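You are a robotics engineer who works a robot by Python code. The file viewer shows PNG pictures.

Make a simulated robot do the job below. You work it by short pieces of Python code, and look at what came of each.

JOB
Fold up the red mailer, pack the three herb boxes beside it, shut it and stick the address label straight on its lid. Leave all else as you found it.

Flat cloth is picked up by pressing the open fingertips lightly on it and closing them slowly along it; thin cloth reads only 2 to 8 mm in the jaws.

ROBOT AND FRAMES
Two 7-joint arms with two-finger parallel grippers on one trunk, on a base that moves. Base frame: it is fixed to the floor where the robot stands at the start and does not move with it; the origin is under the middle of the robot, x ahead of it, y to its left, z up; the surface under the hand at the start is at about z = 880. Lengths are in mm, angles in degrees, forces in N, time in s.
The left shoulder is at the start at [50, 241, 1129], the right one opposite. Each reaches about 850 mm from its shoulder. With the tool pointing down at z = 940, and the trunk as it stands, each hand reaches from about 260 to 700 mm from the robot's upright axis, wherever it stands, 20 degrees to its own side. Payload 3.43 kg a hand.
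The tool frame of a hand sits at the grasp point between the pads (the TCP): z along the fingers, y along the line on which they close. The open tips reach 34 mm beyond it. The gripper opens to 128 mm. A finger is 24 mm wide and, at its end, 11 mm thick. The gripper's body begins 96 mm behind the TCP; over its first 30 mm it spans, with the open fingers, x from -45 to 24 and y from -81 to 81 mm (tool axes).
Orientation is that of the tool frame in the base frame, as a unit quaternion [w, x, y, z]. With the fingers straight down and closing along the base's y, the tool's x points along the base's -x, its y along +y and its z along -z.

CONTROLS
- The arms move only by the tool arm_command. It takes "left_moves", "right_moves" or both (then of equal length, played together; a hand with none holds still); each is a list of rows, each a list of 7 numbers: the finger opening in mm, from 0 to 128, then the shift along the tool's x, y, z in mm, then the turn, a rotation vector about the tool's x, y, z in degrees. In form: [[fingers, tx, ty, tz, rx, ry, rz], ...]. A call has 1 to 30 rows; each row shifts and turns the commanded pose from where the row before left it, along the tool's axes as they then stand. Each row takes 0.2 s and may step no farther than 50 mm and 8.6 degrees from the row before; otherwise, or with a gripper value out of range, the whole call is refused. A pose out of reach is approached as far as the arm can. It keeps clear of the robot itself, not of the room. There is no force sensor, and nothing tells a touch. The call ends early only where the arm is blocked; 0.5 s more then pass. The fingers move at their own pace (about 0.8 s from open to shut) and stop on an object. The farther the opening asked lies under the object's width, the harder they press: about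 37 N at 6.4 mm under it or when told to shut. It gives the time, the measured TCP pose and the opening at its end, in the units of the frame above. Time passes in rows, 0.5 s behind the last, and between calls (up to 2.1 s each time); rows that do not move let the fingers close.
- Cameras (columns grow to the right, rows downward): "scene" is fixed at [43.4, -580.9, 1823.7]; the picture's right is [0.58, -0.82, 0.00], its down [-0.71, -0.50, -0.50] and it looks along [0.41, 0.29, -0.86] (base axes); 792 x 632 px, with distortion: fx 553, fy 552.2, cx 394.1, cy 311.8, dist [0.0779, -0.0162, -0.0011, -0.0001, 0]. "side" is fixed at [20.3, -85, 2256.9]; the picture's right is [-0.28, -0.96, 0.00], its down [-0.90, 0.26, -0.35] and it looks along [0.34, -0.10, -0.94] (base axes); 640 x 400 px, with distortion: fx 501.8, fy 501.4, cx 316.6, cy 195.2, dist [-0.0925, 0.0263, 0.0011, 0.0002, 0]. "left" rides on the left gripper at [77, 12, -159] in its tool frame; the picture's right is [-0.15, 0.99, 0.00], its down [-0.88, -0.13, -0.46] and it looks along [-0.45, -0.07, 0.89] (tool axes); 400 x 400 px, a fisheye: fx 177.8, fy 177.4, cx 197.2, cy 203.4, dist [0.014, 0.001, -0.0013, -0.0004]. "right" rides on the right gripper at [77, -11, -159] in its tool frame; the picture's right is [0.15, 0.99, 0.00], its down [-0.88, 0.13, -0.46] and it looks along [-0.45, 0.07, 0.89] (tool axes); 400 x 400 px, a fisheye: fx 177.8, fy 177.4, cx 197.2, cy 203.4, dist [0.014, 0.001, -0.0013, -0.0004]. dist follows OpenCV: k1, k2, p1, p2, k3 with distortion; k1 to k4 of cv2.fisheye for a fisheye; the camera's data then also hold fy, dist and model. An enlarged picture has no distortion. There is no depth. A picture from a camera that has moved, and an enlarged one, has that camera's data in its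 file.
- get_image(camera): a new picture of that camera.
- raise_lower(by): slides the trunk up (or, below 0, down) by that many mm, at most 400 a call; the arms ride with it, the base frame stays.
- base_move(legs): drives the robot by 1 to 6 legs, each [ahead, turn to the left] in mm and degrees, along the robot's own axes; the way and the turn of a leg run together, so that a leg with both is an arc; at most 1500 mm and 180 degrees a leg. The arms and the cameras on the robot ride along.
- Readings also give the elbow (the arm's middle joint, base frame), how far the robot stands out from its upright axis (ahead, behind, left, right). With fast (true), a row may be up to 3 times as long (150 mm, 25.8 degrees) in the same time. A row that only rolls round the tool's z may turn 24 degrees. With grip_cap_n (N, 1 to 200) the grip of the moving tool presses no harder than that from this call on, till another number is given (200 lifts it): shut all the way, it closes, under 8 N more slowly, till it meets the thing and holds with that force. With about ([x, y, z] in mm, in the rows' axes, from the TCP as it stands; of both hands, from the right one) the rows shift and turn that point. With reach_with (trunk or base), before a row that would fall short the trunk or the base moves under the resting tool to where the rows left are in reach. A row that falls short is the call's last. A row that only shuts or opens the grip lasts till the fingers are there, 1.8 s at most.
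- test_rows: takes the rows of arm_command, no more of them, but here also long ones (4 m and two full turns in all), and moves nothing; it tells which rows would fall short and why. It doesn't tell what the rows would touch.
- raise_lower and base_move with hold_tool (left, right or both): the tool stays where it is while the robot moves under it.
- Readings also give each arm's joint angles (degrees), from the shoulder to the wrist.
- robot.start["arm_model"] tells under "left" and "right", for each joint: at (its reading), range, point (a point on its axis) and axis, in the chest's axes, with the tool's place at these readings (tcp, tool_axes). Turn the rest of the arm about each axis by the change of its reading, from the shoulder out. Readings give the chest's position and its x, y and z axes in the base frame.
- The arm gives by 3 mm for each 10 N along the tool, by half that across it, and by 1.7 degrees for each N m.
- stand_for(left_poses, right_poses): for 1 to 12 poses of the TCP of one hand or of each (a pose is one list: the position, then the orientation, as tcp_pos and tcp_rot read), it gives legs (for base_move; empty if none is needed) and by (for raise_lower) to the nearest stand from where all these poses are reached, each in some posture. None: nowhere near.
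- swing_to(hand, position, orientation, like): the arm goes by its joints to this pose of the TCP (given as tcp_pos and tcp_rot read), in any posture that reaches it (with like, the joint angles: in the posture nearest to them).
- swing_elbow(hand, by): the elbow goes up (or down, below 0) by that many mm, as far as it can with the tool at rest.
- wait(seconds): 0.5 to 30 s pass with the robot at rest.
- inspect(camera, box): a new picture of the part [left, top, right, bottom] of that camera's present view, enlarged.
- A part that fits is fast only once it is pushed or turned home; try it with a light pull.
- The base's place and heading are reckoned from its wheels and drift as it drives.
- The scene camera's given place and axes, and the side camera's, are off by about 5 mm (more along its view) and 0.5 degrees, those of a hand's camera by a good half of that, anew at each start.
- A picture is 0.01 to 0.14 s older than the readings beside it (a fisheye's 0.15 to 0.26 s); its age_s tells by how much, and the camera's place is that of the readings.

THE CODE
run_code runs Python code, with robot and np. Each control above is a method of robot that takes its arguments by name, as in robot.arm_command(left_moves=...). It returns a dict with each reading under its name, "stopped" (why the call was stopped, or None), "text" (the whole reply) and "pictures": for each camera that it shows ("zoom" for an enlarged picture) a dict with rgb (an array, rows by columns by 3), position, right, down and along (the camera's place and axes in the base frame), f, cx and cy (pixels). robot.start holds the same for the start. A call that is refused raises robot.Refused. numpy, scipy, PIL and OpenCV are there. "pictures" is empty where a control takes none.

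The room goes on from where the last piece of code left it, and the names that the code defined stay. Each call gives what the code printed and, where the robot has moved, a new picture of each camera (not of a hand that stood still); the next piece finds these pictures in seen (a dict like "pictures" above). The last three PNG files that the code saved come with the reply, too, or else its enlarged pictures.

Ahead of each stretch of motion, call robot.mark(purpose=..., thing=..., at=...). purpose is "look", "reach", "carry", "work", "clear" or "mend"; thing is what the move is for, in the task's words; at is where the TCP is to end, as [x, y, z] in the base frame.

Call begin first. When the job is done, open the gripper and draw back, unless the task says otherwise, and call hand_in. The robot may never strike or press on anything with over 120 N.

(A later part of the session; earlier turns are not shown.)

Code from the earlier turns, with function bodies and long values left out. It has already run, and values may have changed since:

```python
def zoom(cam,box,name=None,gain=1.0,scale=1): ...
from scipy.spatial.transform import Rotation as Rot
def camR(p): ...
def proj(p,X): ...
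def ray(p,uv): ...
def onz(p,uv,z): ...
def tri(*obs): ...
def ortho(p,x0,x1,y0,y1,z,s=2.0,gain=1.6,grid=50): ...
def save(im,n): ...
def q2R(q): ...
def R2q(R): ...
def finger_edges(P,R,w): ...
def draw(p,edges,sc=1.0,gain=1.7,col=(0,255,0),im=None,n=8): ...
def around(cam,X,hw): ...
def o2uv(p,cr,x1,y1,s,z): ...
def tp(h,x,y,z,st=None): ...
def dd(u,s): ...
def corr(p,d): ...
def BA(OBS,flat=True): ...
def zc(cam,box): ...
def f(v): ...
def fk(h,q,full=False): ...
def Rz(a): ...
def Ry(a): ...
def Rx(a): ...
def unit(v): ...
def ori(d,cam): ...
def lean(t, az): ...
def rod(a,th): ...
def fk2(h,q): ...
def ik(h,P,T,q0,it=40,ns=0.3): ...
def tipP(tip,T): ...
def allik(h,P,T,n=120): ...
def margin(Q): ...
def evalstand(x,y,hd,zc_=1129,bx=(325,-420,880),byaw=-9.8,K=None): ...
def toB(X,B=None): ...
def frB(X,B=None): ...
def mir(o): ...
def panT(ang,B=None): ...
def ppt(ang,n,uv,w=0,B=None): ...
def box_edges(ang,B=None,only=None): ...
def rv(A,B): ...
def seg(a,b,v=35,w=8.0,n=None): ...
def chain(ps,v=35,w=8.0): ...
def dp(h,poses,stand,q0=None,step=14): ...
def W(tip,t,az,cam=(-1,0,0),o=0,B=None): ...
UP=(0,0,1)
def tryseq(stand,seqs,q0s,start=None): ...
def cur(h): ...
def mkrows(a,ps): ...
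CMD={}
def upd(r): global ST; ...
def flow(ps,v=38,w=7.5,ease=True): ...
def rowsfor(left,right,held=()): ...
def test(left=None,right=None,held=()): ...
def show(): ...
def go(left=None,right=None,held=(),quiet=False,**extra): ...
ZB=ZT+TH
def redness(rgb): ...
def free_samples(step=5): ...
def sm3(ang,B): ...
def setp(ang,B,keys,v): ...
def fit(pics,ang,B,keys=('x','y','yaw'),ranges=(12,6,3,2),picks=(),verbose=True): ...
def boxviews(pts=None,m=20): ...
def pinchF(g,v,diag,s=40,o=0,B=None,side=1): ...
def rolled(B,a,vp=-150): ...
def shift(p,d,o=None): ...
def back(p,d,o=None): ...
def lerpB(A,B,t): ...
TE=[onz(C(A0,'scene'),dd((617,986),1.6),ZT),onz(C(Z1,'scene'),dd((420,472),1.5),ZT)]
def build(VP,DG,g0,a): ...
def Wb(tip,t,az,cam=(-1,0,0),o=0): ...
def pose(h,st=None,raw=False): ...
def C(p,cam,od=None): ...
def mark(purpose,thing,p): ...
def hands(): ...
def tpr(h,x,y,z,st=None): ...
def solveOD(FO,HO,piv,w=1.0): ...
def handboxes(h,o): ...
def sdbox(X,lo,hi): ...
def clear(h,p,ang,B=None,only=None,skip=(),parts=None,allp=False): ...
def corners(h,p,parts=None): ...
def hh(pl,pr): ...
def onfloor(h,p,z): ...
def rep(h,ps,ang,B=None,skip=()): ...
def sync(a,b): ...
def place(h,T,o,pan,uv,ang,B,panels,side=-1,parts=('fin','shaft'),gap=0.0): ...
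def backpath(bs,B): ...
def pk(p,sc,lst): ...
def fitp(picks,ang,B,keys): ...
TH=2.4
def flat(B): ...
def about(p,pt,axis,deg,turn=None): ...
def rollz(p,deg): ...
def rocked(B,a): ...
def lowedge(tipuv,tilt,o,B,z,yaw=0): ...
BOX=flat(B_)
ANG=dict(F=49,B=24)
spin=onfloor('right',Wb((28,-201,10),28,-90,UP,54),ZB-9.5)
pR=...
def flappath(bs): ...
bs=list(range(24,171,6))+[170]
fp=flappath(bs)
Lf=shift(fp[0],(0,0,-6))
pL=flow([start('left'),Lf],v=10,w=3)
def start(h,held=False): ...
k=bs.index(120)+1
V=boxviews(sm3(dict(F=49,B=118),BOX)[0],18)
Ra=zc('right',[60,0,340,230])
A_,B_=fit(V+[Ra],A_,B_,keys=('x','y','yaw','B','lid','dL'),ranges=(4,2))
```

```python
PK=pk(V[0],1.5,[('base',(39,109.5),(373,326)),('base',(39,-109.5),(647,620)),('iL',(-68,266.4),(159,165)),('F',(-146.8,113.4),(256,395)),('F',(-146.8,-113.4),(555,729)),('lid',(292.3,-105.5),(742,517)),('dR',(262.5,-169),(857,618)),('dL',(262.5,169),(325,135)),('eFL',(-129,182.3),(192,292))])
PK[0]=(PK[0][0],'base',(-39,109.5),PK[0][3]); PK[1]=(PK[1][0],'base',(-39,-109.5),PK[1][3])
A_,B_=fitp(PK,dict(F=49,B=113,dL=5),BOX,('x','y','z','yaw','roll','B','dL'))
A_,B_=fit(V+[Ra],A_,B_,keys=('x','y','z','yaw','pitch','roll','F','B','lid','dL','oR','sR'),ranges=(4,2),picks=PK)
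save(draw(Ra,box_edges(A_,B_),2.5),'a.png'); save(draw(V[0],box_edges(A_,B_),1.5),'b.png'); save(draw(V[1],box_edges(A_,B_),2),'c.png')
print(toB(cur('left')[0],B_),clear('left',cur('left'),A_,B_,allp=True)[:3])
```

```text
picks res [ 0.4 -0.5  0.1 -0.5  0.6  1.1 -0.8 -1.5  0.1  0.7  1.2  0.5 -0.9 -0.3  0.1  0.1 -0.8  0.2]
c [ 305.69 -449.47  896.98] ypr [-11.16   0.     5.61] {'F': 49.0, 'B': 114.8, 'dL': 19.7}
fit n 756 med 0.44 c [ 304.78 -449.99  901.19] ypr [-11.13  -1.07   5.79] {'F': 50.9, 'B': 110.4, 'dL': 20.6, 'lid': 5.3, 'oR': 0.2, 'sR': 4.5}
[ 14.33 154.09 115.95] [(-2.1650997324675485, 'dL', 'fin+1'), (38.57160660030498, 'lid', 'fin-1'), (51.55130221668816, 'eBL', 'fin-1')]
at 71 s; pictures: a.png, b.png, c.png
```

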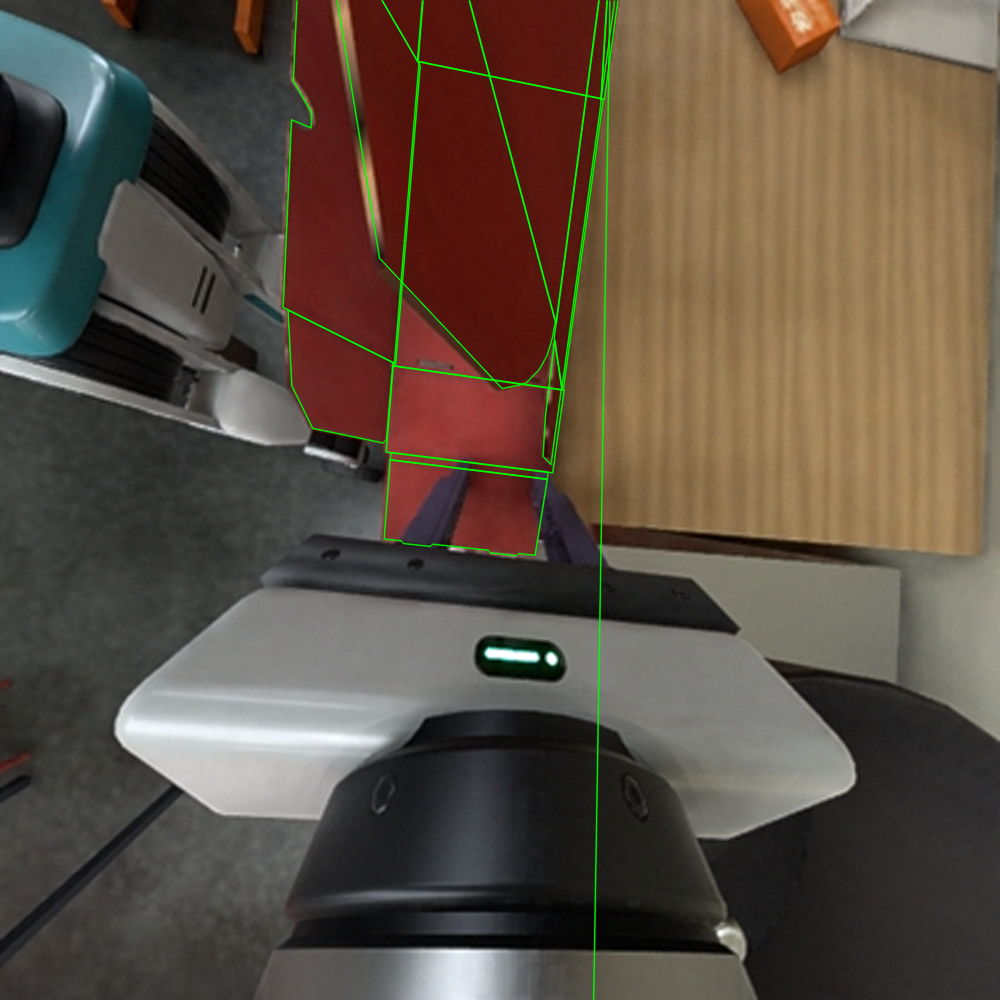

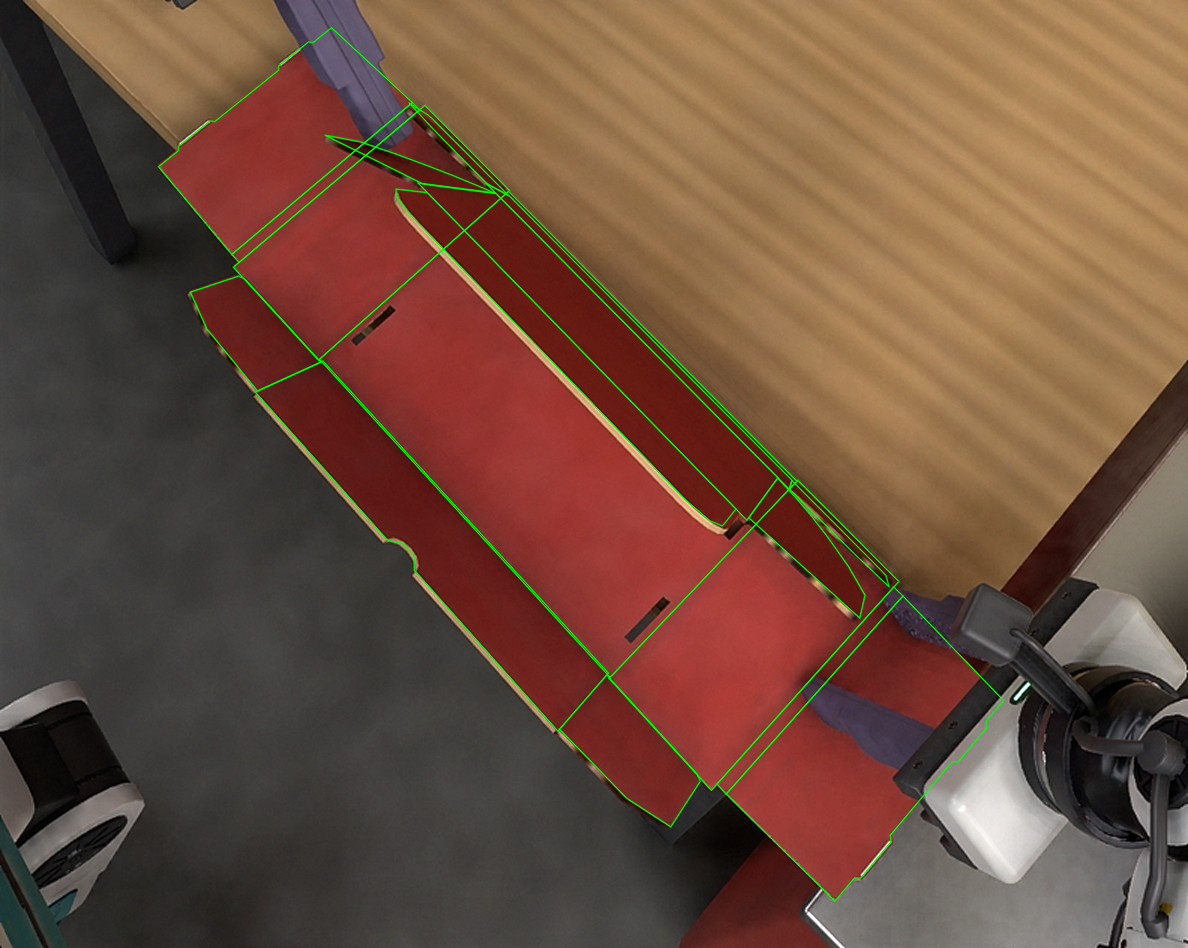

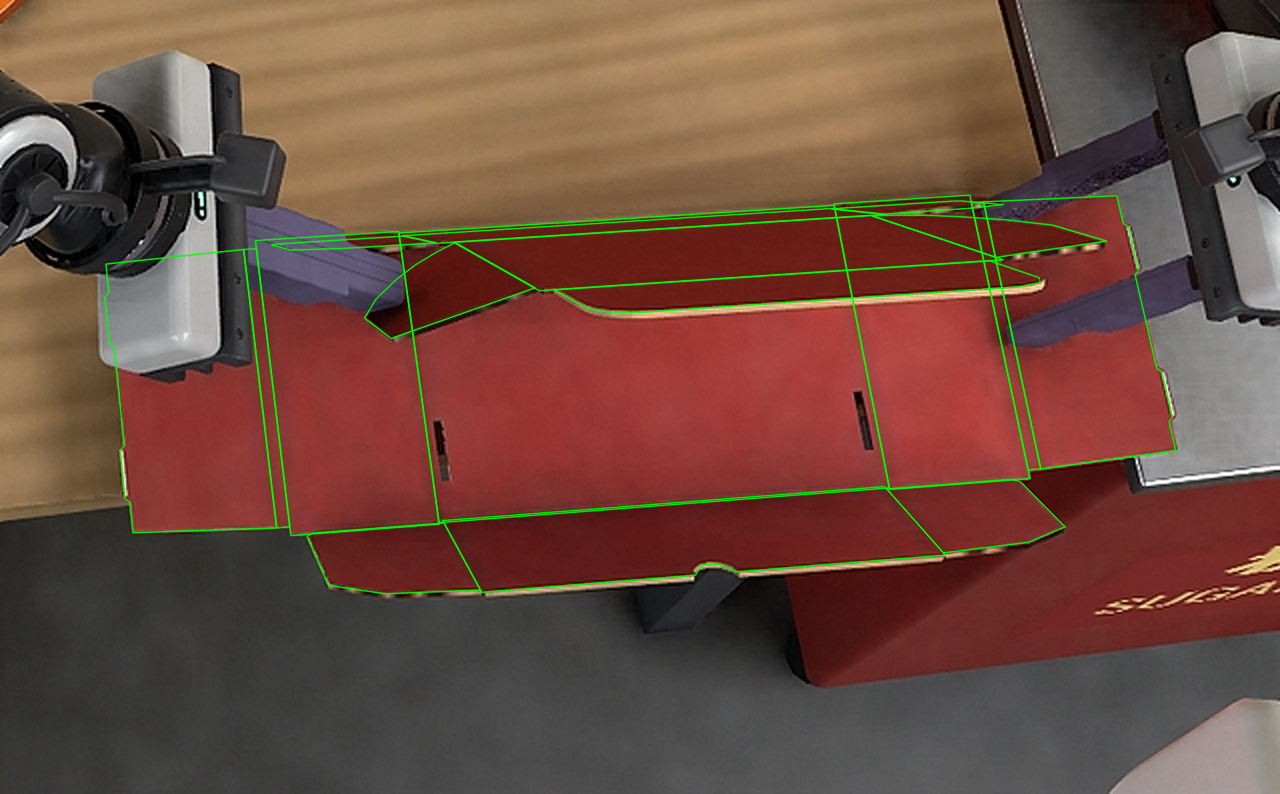

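```python
BOX=dict(c=np.array([306.5,-449.3,ZB]),R=Rz(-11.3))
def flap2(bs,vs):
    out=[]
    for b,v in zip(bs,vs):
        T=BOX['R']@ori(lean(np.interp(b,[90,150],[48,32]),87),UP)
        out.append(place('left',T,0,'dL',(74.5+np.interp(b,[120,135],[162,160]),v),dict(F=49,B=b),BOX,['dL','lid']))
    return out
ps=flap2([123,126,130,134,139,144,148],[136,131,127,123,122,121,121])
print(toB(CMD['left'][0]),[np.round(toB(p[0])) for p in ps])
mark('work','back wall of the red mailer',ps[-1]); go(left=ps,held=['left'])
V=boxviews(sm3(dict(F=49,B=145),BOX)[0],18); Ra=zc('right',[60,0,340,230])
A_,B_=fit(V+[Ra],dict(F=49,B=142,lid=8,dL=10),BOX,keys=('x','y','yaw','B'),ranges=(10,6))
A_,B_=fit(V+[Ra],A_,B_,keys=('x','y','z','roll','pitch','yaw','B','lid','dL'),ranges=(6,4,2))
save(draw(Ra,box_edges(A_,B_),2.5),'a.png'); save(draw(V[0],box_edges(A_,B_),1.5),'b.png')
```

```text
[  8.84 139.79 149.21] [array([ -2., 136., 142.]), array([ -9., 131., 137.]), array([-18., 127., 131.]), array([-27., 123., 123.]), array([-38., 122., 113.]), array([-48., 121., 102.]), array([-55., 121.,  93.])]
left: tip [ 275.32 -322.1   974.91] open 0.0 q [91.0, 63.9, -88.9, 118.2, -71.0, 64.0, -34.8] err [-0.71 -2.28 -1.19] rot [ 0.28 -0.22  0.09]
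right: tip [ 294.77 -650.74  887.89] open 54.5 q [72.3, 42.2, -73.2, 75.3, -77.7, 79.9, -68.1] err [0.24 1.73 8.75] rot [ 0.07  0.25 -0.42]
t 72.5 base [-157.2, -317.9, -18.7] chest [-154.5, -321.5, 1191.4]
fit n 779 med 0.81 c [ 292.44 -448.84  883.  ] ypr [-7.76  0.    0.  ] {'F': 49.0, 'B': 134.2, 'lid': 8.0, 'dL': 10.0}
fit n 765 med 0.47 c [ 291.66 -448.35  884.48] ypr [-7.57 -0.39  0.16] {'F': 49.0, 'B': 131.9, 'lid': 10.4, 'dL': 21.6}
at 72 s; pictures: scene, left, side, a.png, b.png
```

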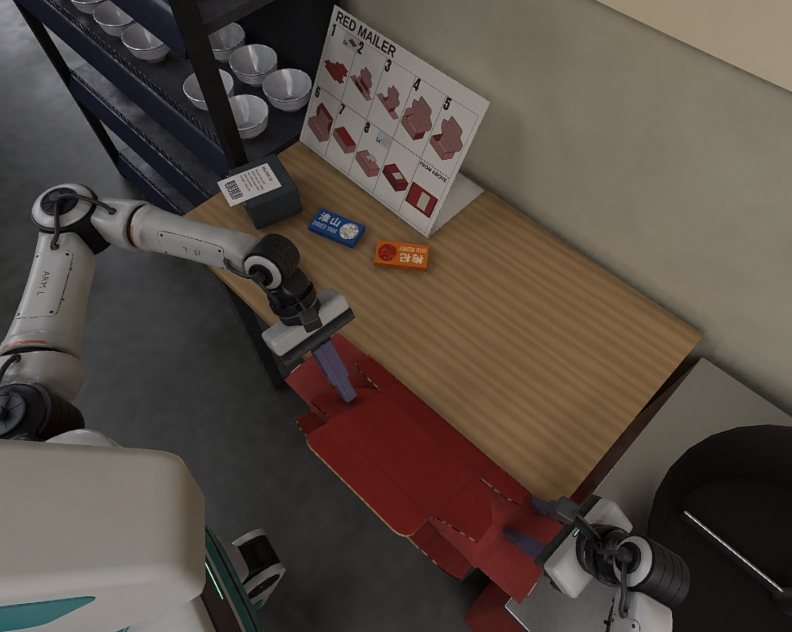

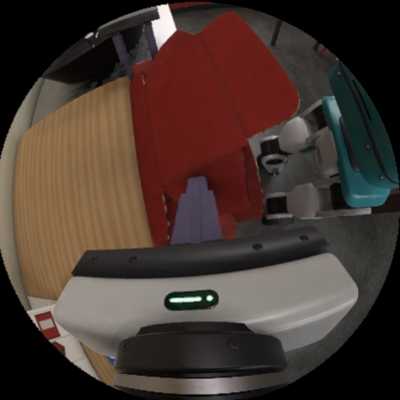

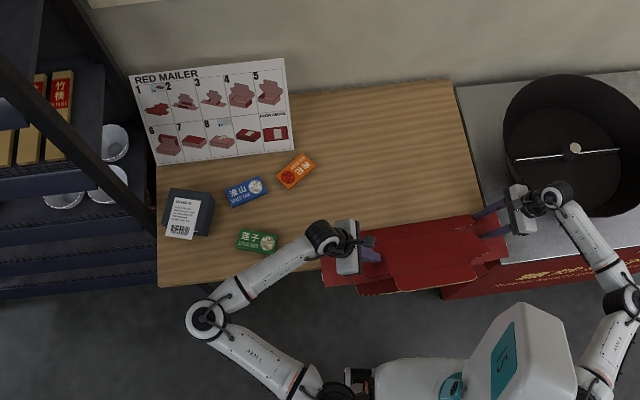

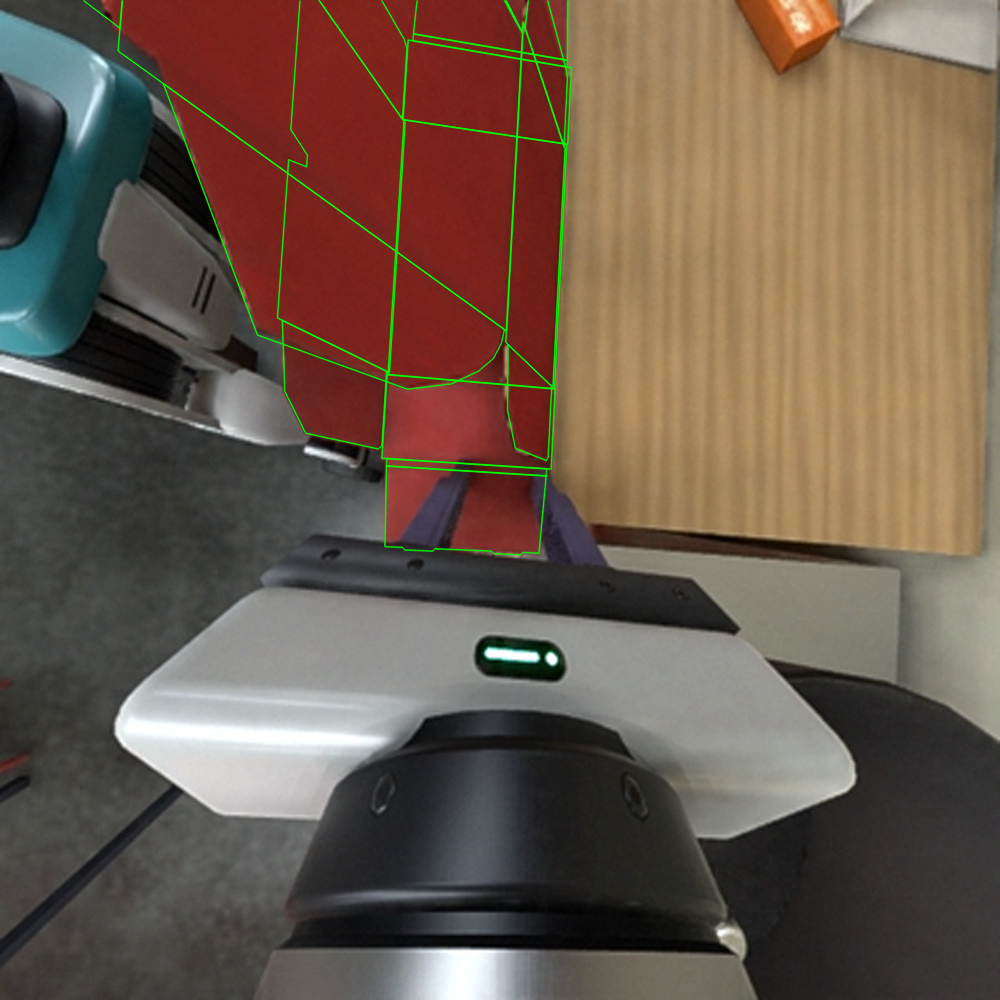

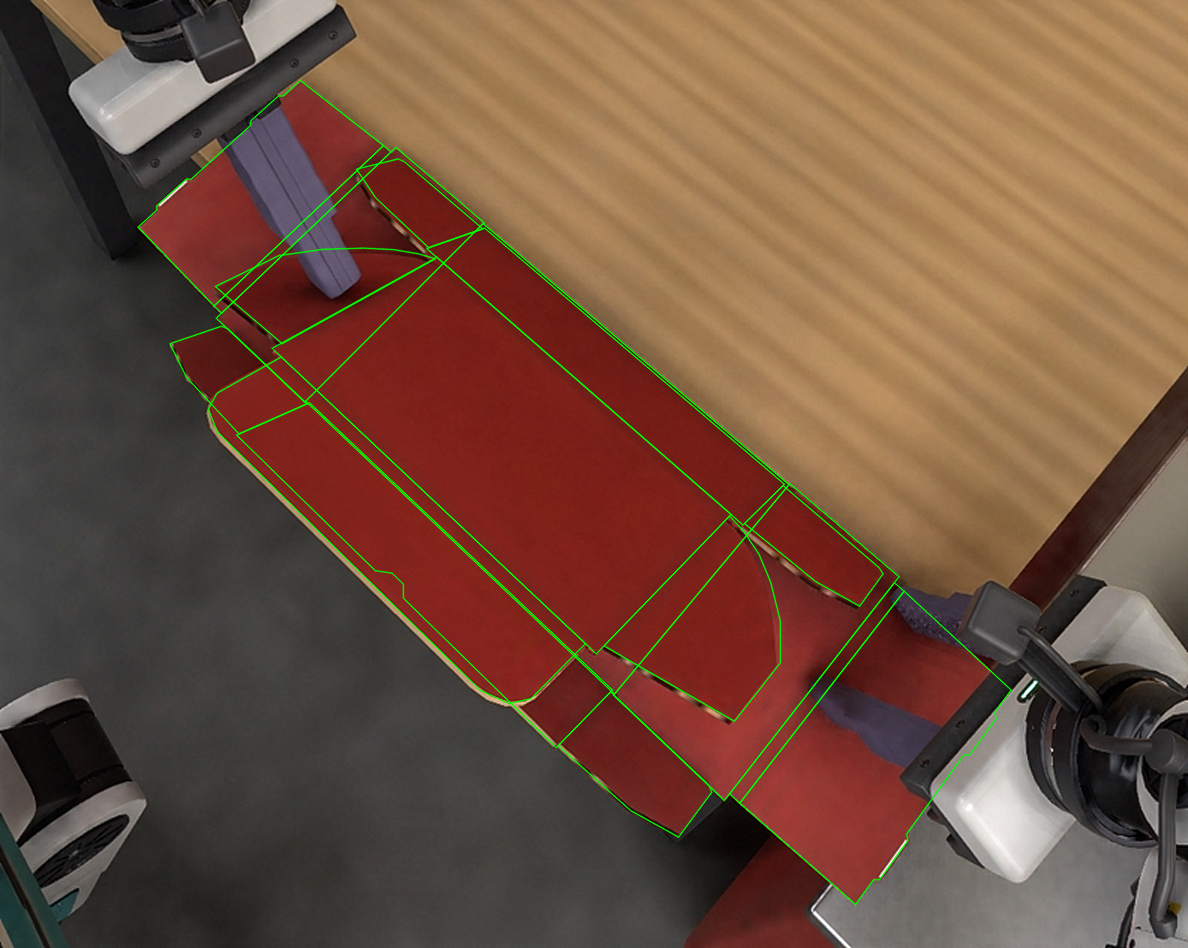

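```python
BOX=flat(B_); cr=frB((74.5,0,-TH/2)); ax=BOX['R']@np.array([0,-1,0]); a=CMD['left']
t=toB(a[0]); print(t,np.degrees(np.arctan2(t[2],t[0]-74.5)),np.hypot(t[2],t[0]-74.5),'edge',toB(TE[0]),toB(TE[1]))
ps=[about(a,cr,ax,d,turn=d*0.3) for d in (4,8,12,16,19.5,22.5,25)]
print([np.round(toB(p[0])) for p in ps])
if test(left=ps,held=['left']):
    mark('work','back wall of the red mailer',ps[-1]); go(left=ps,held=['left'])
    V=boxviews(sm3(dict(F=49,B=160),BOX)[0],18); Ra=zc('right',[60,0,340,230])
    A_,B_=fit(V+[Ra],dict(F=47,B=158,lid=10,dL=20),BOX,keys=('x','y','yaw','B'),ranges=(10,6))
    A_,B_=fit(V+[Ra],A_,B_,keys=('x','y','z','roll','pitch','yaw','B','lid','dL','F'),ranges=(6,4,2))
    save(draw(Ra,box_edges(A_,B_),2.5),'a.png'); save(draw(V[0],box_edges(A_,B_),1.5),'b.png')
```

```text
[-32.42 125.35  93.1 ] 138.95360171453464 141.7714677701987 edge [ -27.3  -227.59   -1.8 ] [  9.33 724.18  -1.8 ]
[array([-39., 125.,  85.]), array([-45., 125.,  77.]), array([-50., 125.,  69.]), array([-54., 125.,  60.]), array([-58., 125.,  52.]), array([-60., 125.,  45.]), array([-62., 125.,  39.])]
test 7 rows: every row is in reach
left: tip [ 248.47 -316.68  923.78] open 0.0 q [87.5, 68.6, -95.9, 130.3, -88.8, 52.5, -28.0] err [ 2.01 -0.79  1.71] rot [ 0.53 -0.   -0.05]
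right: tip [ 294.98 -650.26  887.93] open 54.5 q [72.3, 42.2, -73.1, 75.3, -77.6, 79.9, -68.1] err [0.44 2.22 8.8 ] rot [ 0.08  0.4  -0.42]
t 74.1 base [-157.2, -317.9, -18.7] chest [-154.6, -321.5, 1190.9]
fit n 844 med 0.81 c [ 288.15 -448.03  883.  ] ypr [-6.36  0.    0.  ] {'F': 47.0, 'B': 155.6, 'lid': 10.0, 'dL': 20.0}
fit n 738 med 0.51 c [ 287.55 -447.58  883.44] ypr [-6.32 -1.48 -0.02] {'F': 45.8, 'B': 142.0, 'lid': 31.2, 'dL': 25.1}
at 74 s; pictures: scene, left, side, a.png, b.png
```

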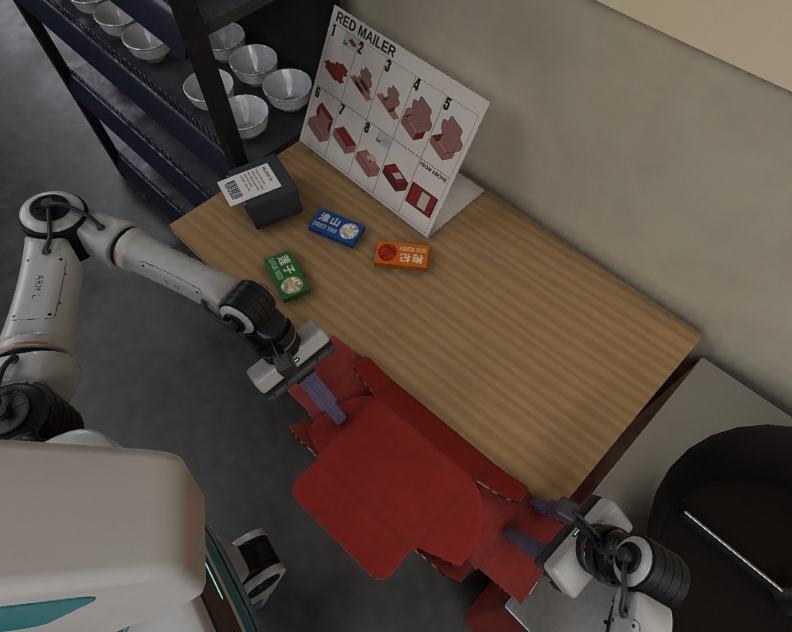

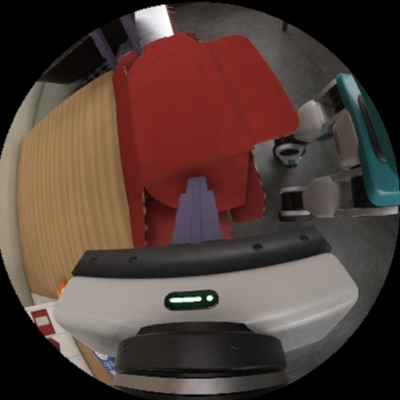

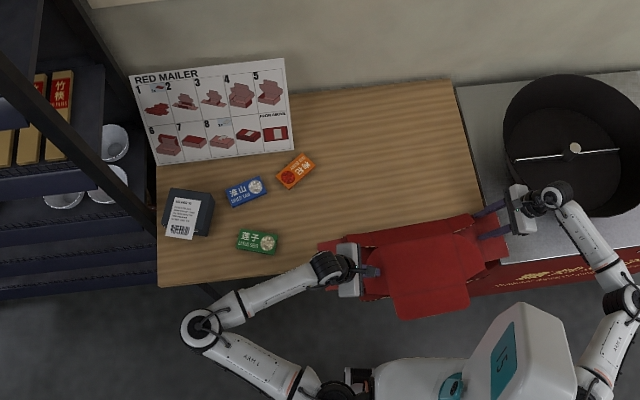

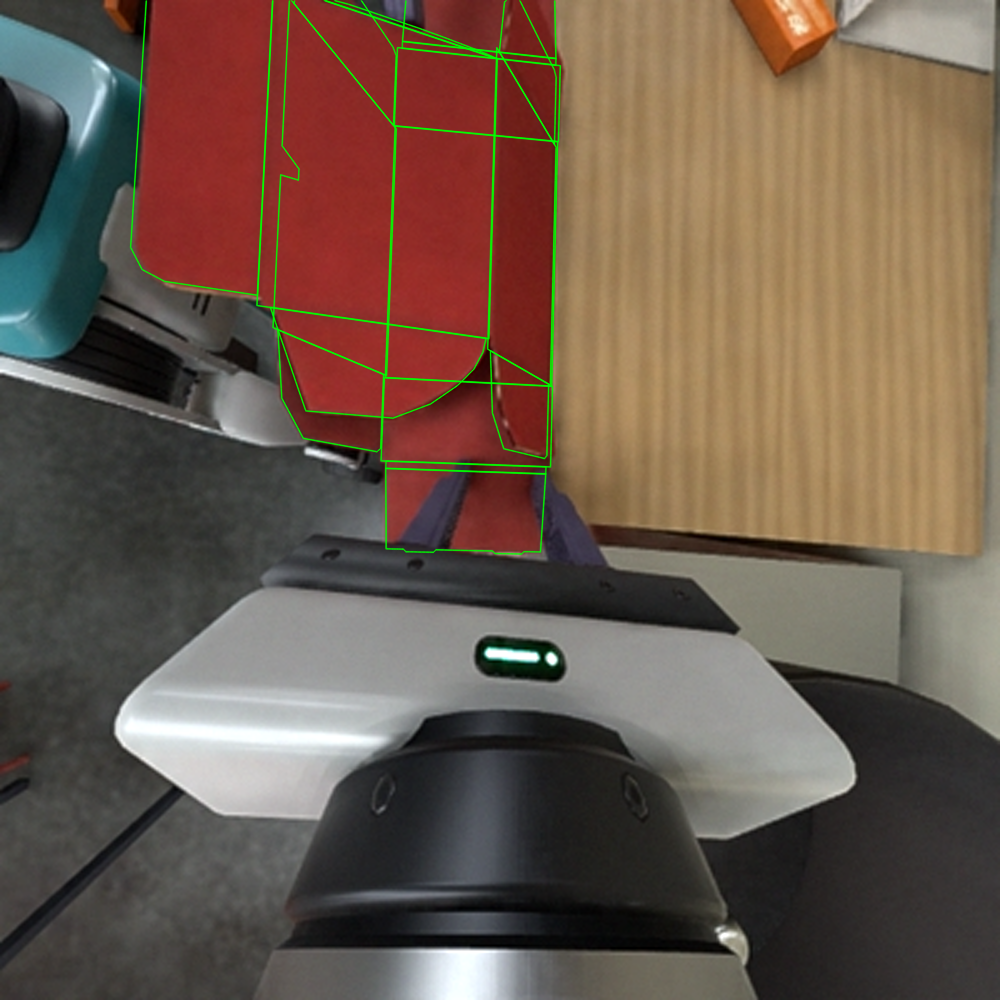

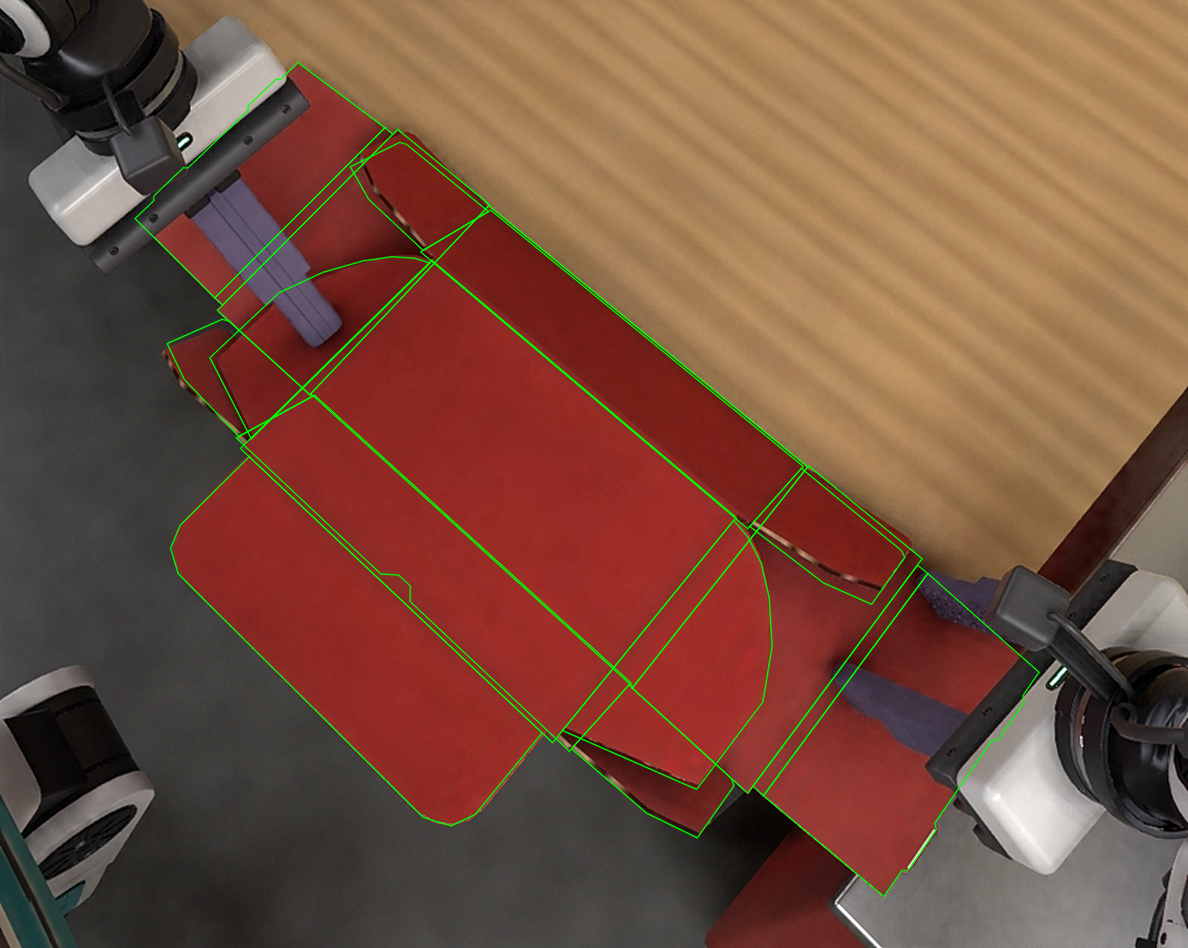

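```python
BOX=flat(B_); a=CMD['left']; t=toB(a[0]); r0=np.hypot(t[2],t[0]-74.5); print(t,r0)
ps=[]
for th in (158,150,141,131,121,111,101,92,84,76,69):
    v=np.interp(th,[69,95,120],[150,134,t[1]]); r=np.interp(th,[69,130,160],[146,143,r0])
    T=BOX['R']@ori(lean(np.interp(th,[90,160],[46,32]),np.interp(th,[70,110,160],[80,84,96])),UP)
    ps.append((frB((74.5+r*np.cos(np.radians(th)),v,r*np.sin(np.radians(th)))),T,0))
ps=seg(a,ps[0],10,6)+ps[1:]
if test(left=ps,held=['left']):
    mark('clear','back wall of the red mailer',ps[-1]); go(left=ps,held=['left'])
    V=boxviews(sm3(dict(F=49,B=80),BOX)[0],25); Ra=zc('right',[60,0,340,230])
    save(draw(Ra,box_edges(dict(F=49,B=75,lid=10)),2.5),'a.png'); save(draw(V[0],box_edges(dict(F=49,B=75,lid=10)),1.5),'b.png')
```

```text
[-55.33 126.36  39.08] 135.58748854013143
test 13 rows: every row is in reach
left: tip [ 428.86 -311.91 1018.81] open 0.0 q [87.9, 52.4, -83.2, 73.3, -50.0, 76.5, -70.0] err [-1.25  0.53 -0.49] rot [ 0.09 -0.02 -0.02]
right: tip [ 295.07 -650.32  887.96] open 54.5 q [73.0, 42.3, -73.6, 75.4, -77.1, 79.9, -67.8] err [0.53 2.15 8.83] rot [-0.05  0.5  -0.19]
t 77.4 base [-157.2, -317.9, -18.7] chest [-154.4, -320.5, 1186.6]
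at 77 s; pictures: scene, left, side, a.png, b.png
```

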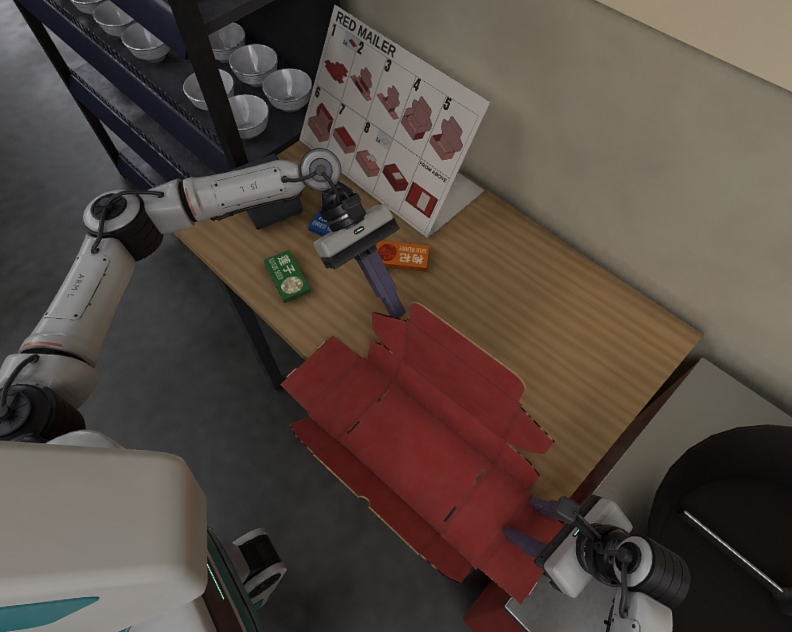

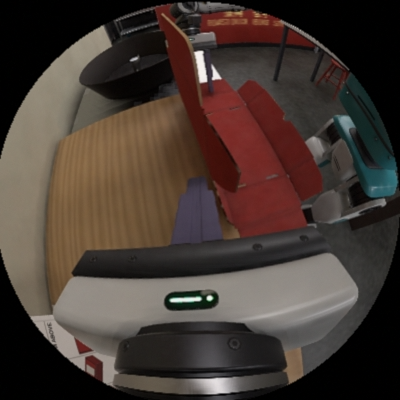

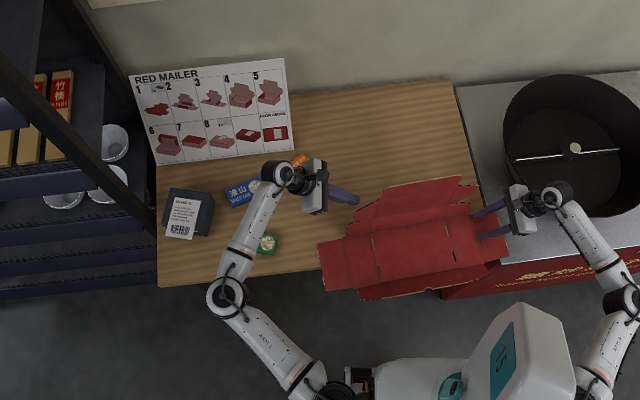

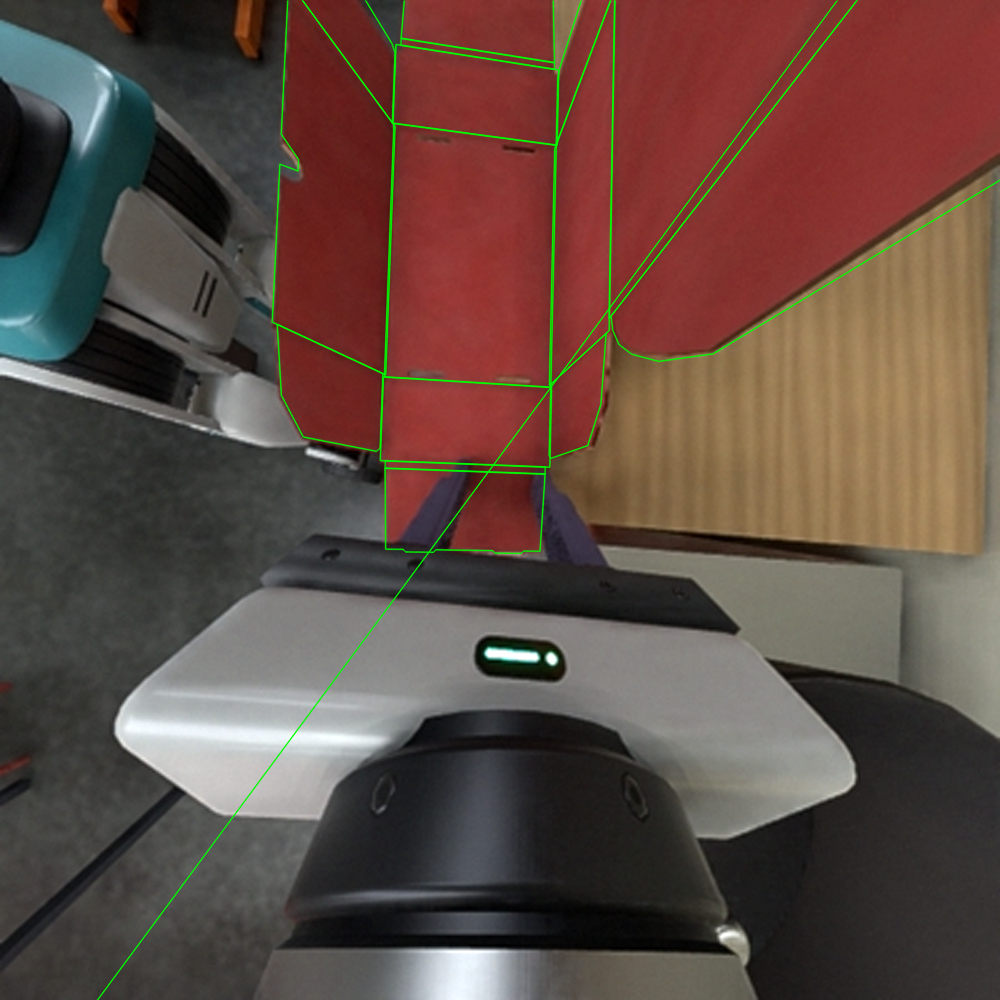

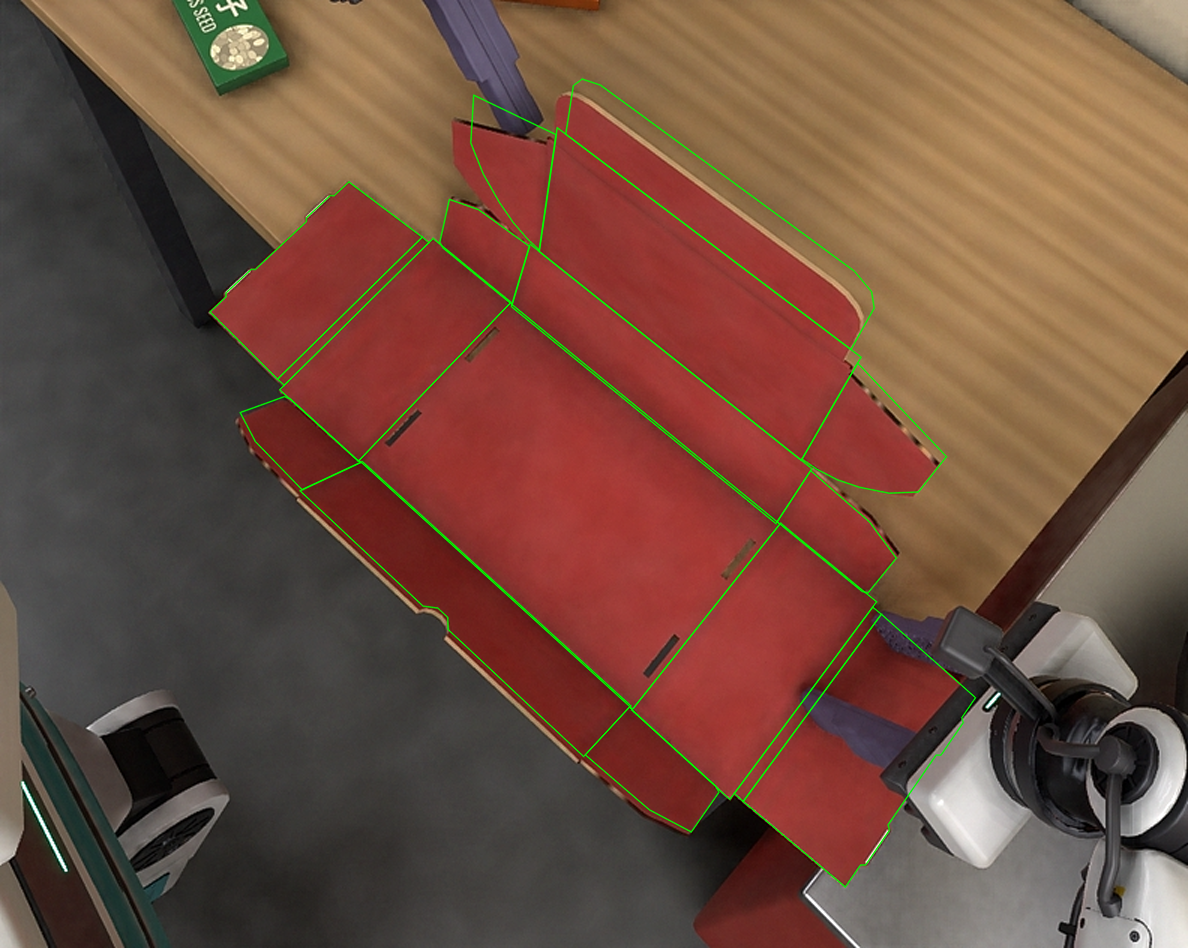

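```python
ANG=dict(F=45,B=74,lid=13,dL=17)
pts=np.array([e[0] for e in box_edges(ANG,BOX)])
V=boxviews(pts,25)
ANG,Bq=fit(V,ANG,BOX,keys=('x','y','yaw','F','B','lid','dL'))
for i,p in enumerate(V): save(draw(p,box_edges(ANG,Bq)+hands(),1.3),f'v{i}.png')
save(draw(C(robot.get_image(camera='scene')['pictures']['scene'],'scene'),[],1.3,1.3),'v2.png')
```

```text
fit n 618 med 0.38 c [ 287.17 -447.32  883.  ] ypr [-6.25  0.    0.  ] {'F': 46.2, 'B': 73.7, 'lid': 15.4, 'dL': 12.7}
at 77 s; pictures: v0.png, v1.png, v2.png
```

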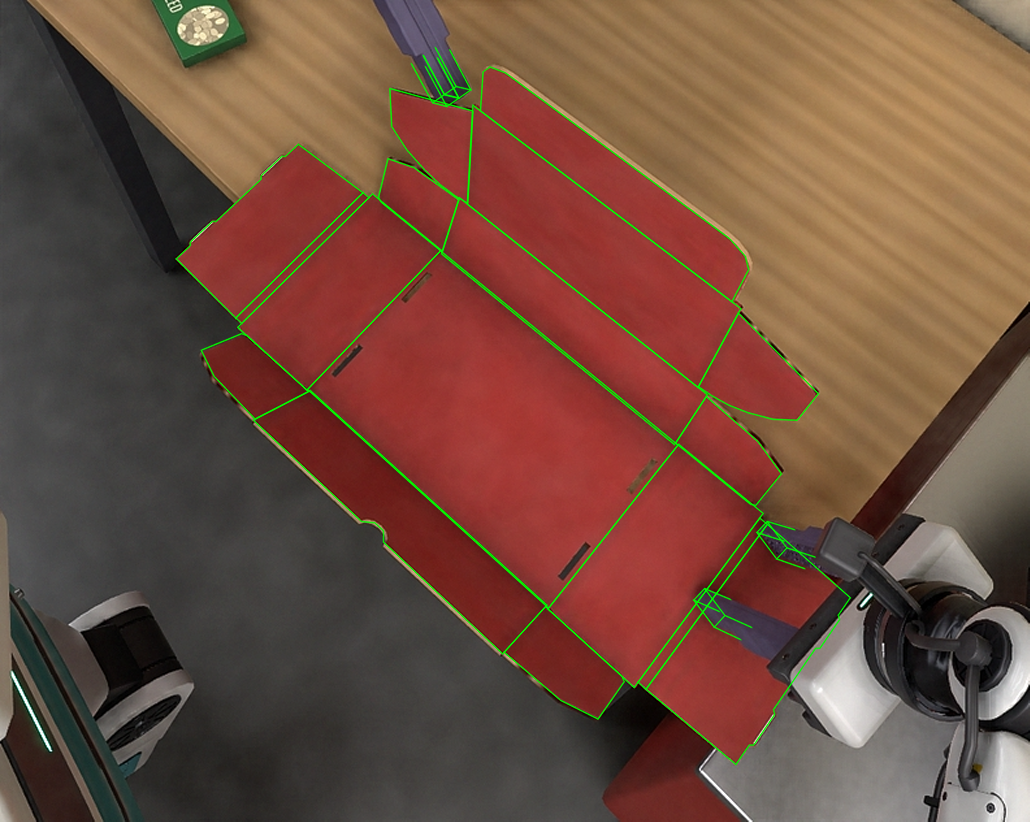

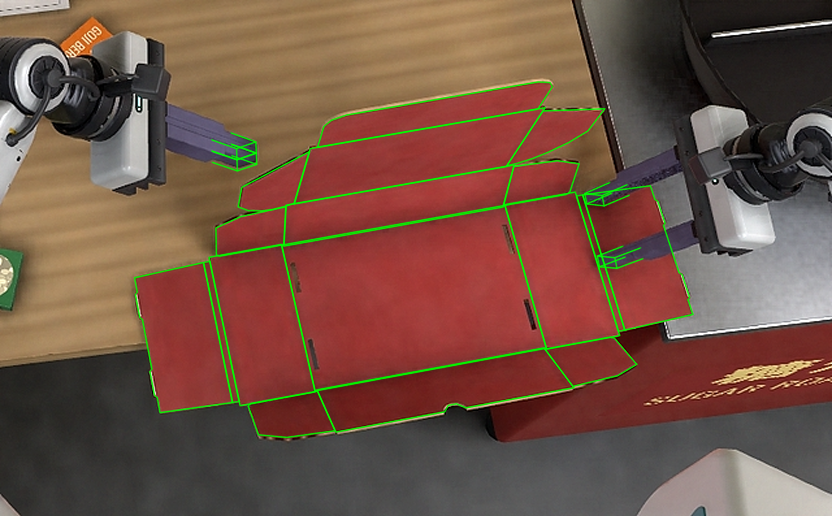

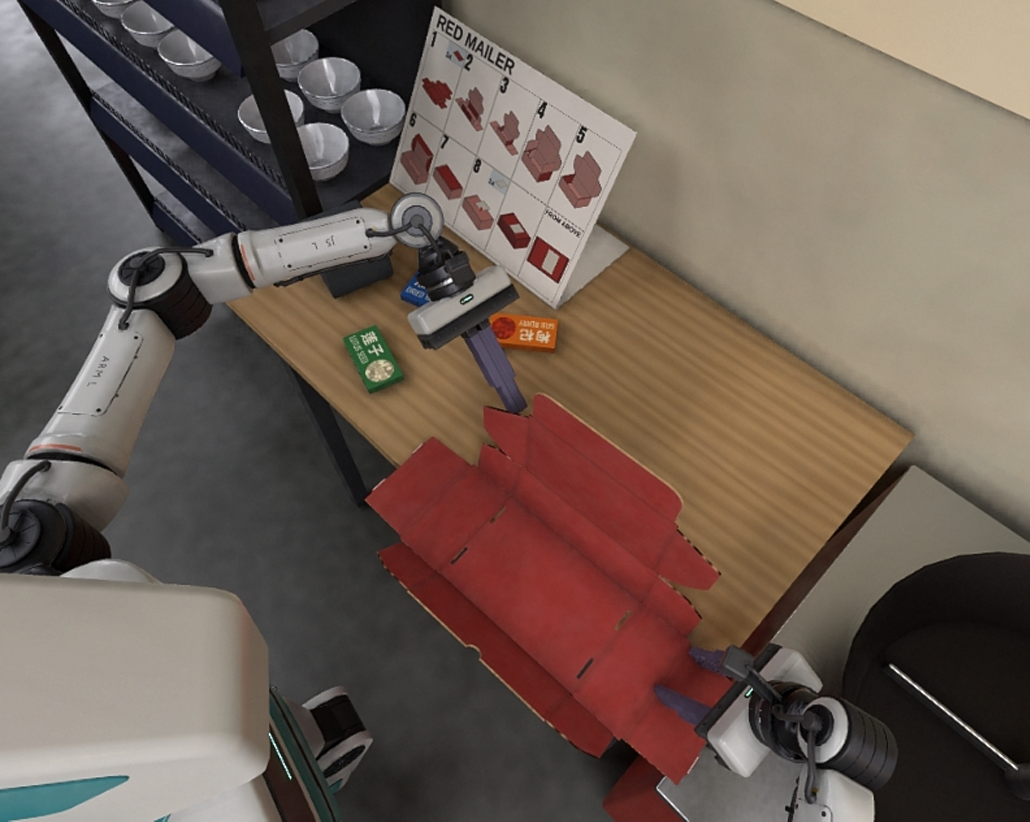

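```python
BOX=Bq; ANG=dict(F=46,B=73.7,lid=15.4,dL=12.7)
a=start('left'); print(toB(a[0]), BOX['R'].T@a[1])
pinL=Wb((22,62,0),0,0,(-1,0,0),124)
l1=Wb((120,215,165),42,88,(-0.25,-0.7,0.7),15)
l2=Wb((45,190,150),25,105,(-0.7,-0.7,0.2),60)
l3=Wb((18,85,70),5,130,(-1,-0.1,0),118)
l4=shift(pinL,(0,0,8))
pL=flow([a,l1,l2,l3,l4])+[shift(pinL,(0,0,-3)),shift(pinL,(0,0,-12))]
rep('left',pL,ANG,BOX); print(min(hh(p,cur('right')) for p in pL)); test(left=pL)
def wallpush(g,v=35,s=60,tilt=47,az=-90,cam=(-1,0,0),gap=0):
    p=Wb((0,v,50),tilt,az,cam,0); c=toB(corners('right',p,'fin')); tipc=c[np.argsort(-(corners('right',p,'fin')@p[1][:,2]))[:8]]
    k=np.argmax(tipc[:,0]-tipc[:,2]); off=tipc[k]-np.array([0,v,50])
    gr=np.radians(g); e=np.array([-np.cos(gr),0,np.sin(gr)]); n=np.array([-np.sin(gr),0,-np.cos(gr)]); H=np.array([-74.5,v,-TH/2])
    if g<=90: X=H+72.3*e+n*TH/2+np.array([-gap,0,-(72.3-s)])
    else: X=H+s*e+n*(TH/2+gap)
    return Wb(X-off*np.array([1,0,1]),tilt,az,cam,0)
gs=[46,58,70,82,94,106,118,128,137,144,150]
fp=[wallpush(g) for g in gs]
print([toB(p[0]).round(0) for p in fp])
rep('right',fp,[dict(ANG,F=g) for g in gs],BOX); print([round(hh(pinL,p)) for p in fp])
b=start('right',True); print(toB(b[0]))
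r1=shift(b,(0,0,35),45)
r2=Wb((-70,-140,100),38,-90,(-0.7,0.5,0.3),10)
r3=Wb((-150,0,85),47,-90,(-1,0,0),0)
r4=wallpush(46,gap=14)
pR=flow([b,r1,r2,r3,r4])
rep('right',pR,ANG,BOX); print([round(hh(pinL,p)) for p in pR]); test(right=pR+fp,held=['right'])
```

```text
[126.88 149.8  136.11] [[-0.12 -0.98 -0.13]
 [-0.68  0.17 -0.71]
 [ 0.72 -0.   -0.69]]
left 26:dL/fin+1 37:dL/fin+1 44:dL/fin+1 41:dL/fin+1 31:dL/fin-1 11:dL/fin-1 4:dL/fin-1 4:dL/fin-1 16:dL/shaft-1 31:dL/shaft-1 34:tuck/body 33:tuck/bump 31:tuck/bump 29:lid/bump 24:tuck/wrist 8:base/fin-1 -3:base/fin-1 -5:base/fin-1
171.6016397216899
test 18 rows: every row is in reach
[array([-138.,   35.,   46.]), array([-126.,   35.,   55.]), array([-112.,   35.,   62.]), array([-98.,  35.,  66.]), array([-84.,  35.,  67.]), array([-71.,  35.,  65.]), array([-59.,  35.,  60.]), array([-51.,  35.,  55.]), array([-43.,  35.,  49.]), array([-39.,  35.,  43.]), array([-35.,  35.,  38.])]
right -0:F/fin-1 -0:F/fin-1 -0:F/fin+1 -0:F/fin-1 0:F/fin-1 0:F/fin-1 0:F/fin-1 0:F/fin-1 0:F/fin-1 0:F/fin-1 0:F/fin-1
[78, 74, 64, 50, 39, 34, 34, 28, 19, 14, 11]
[  29.67 -203.13   -3.87]
right 15:iR/fin+1 26:eBR/fin+1 34:eBR/fin+1 46:eBR/fin+1 60:eBR/fin+1 72:iR/fin-1 77:eFR/fin-1 68:eFR/fin-1 60:eFR/fin-1 51:eFR/fin-1 41:F/fin-1 35:F/fin-1 31:F/fin-1 30:F/fin-1 28:F/fin-1 15:F/fin-1 14:F/fin+1
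[173, 174, 174, 167, 158, 148, 138, 133, 132, 128, 123, 123, 120, 112, 107, 97, 84]
test 28 rows: every row is in reach
at 77 s; pictures: scene, side
```

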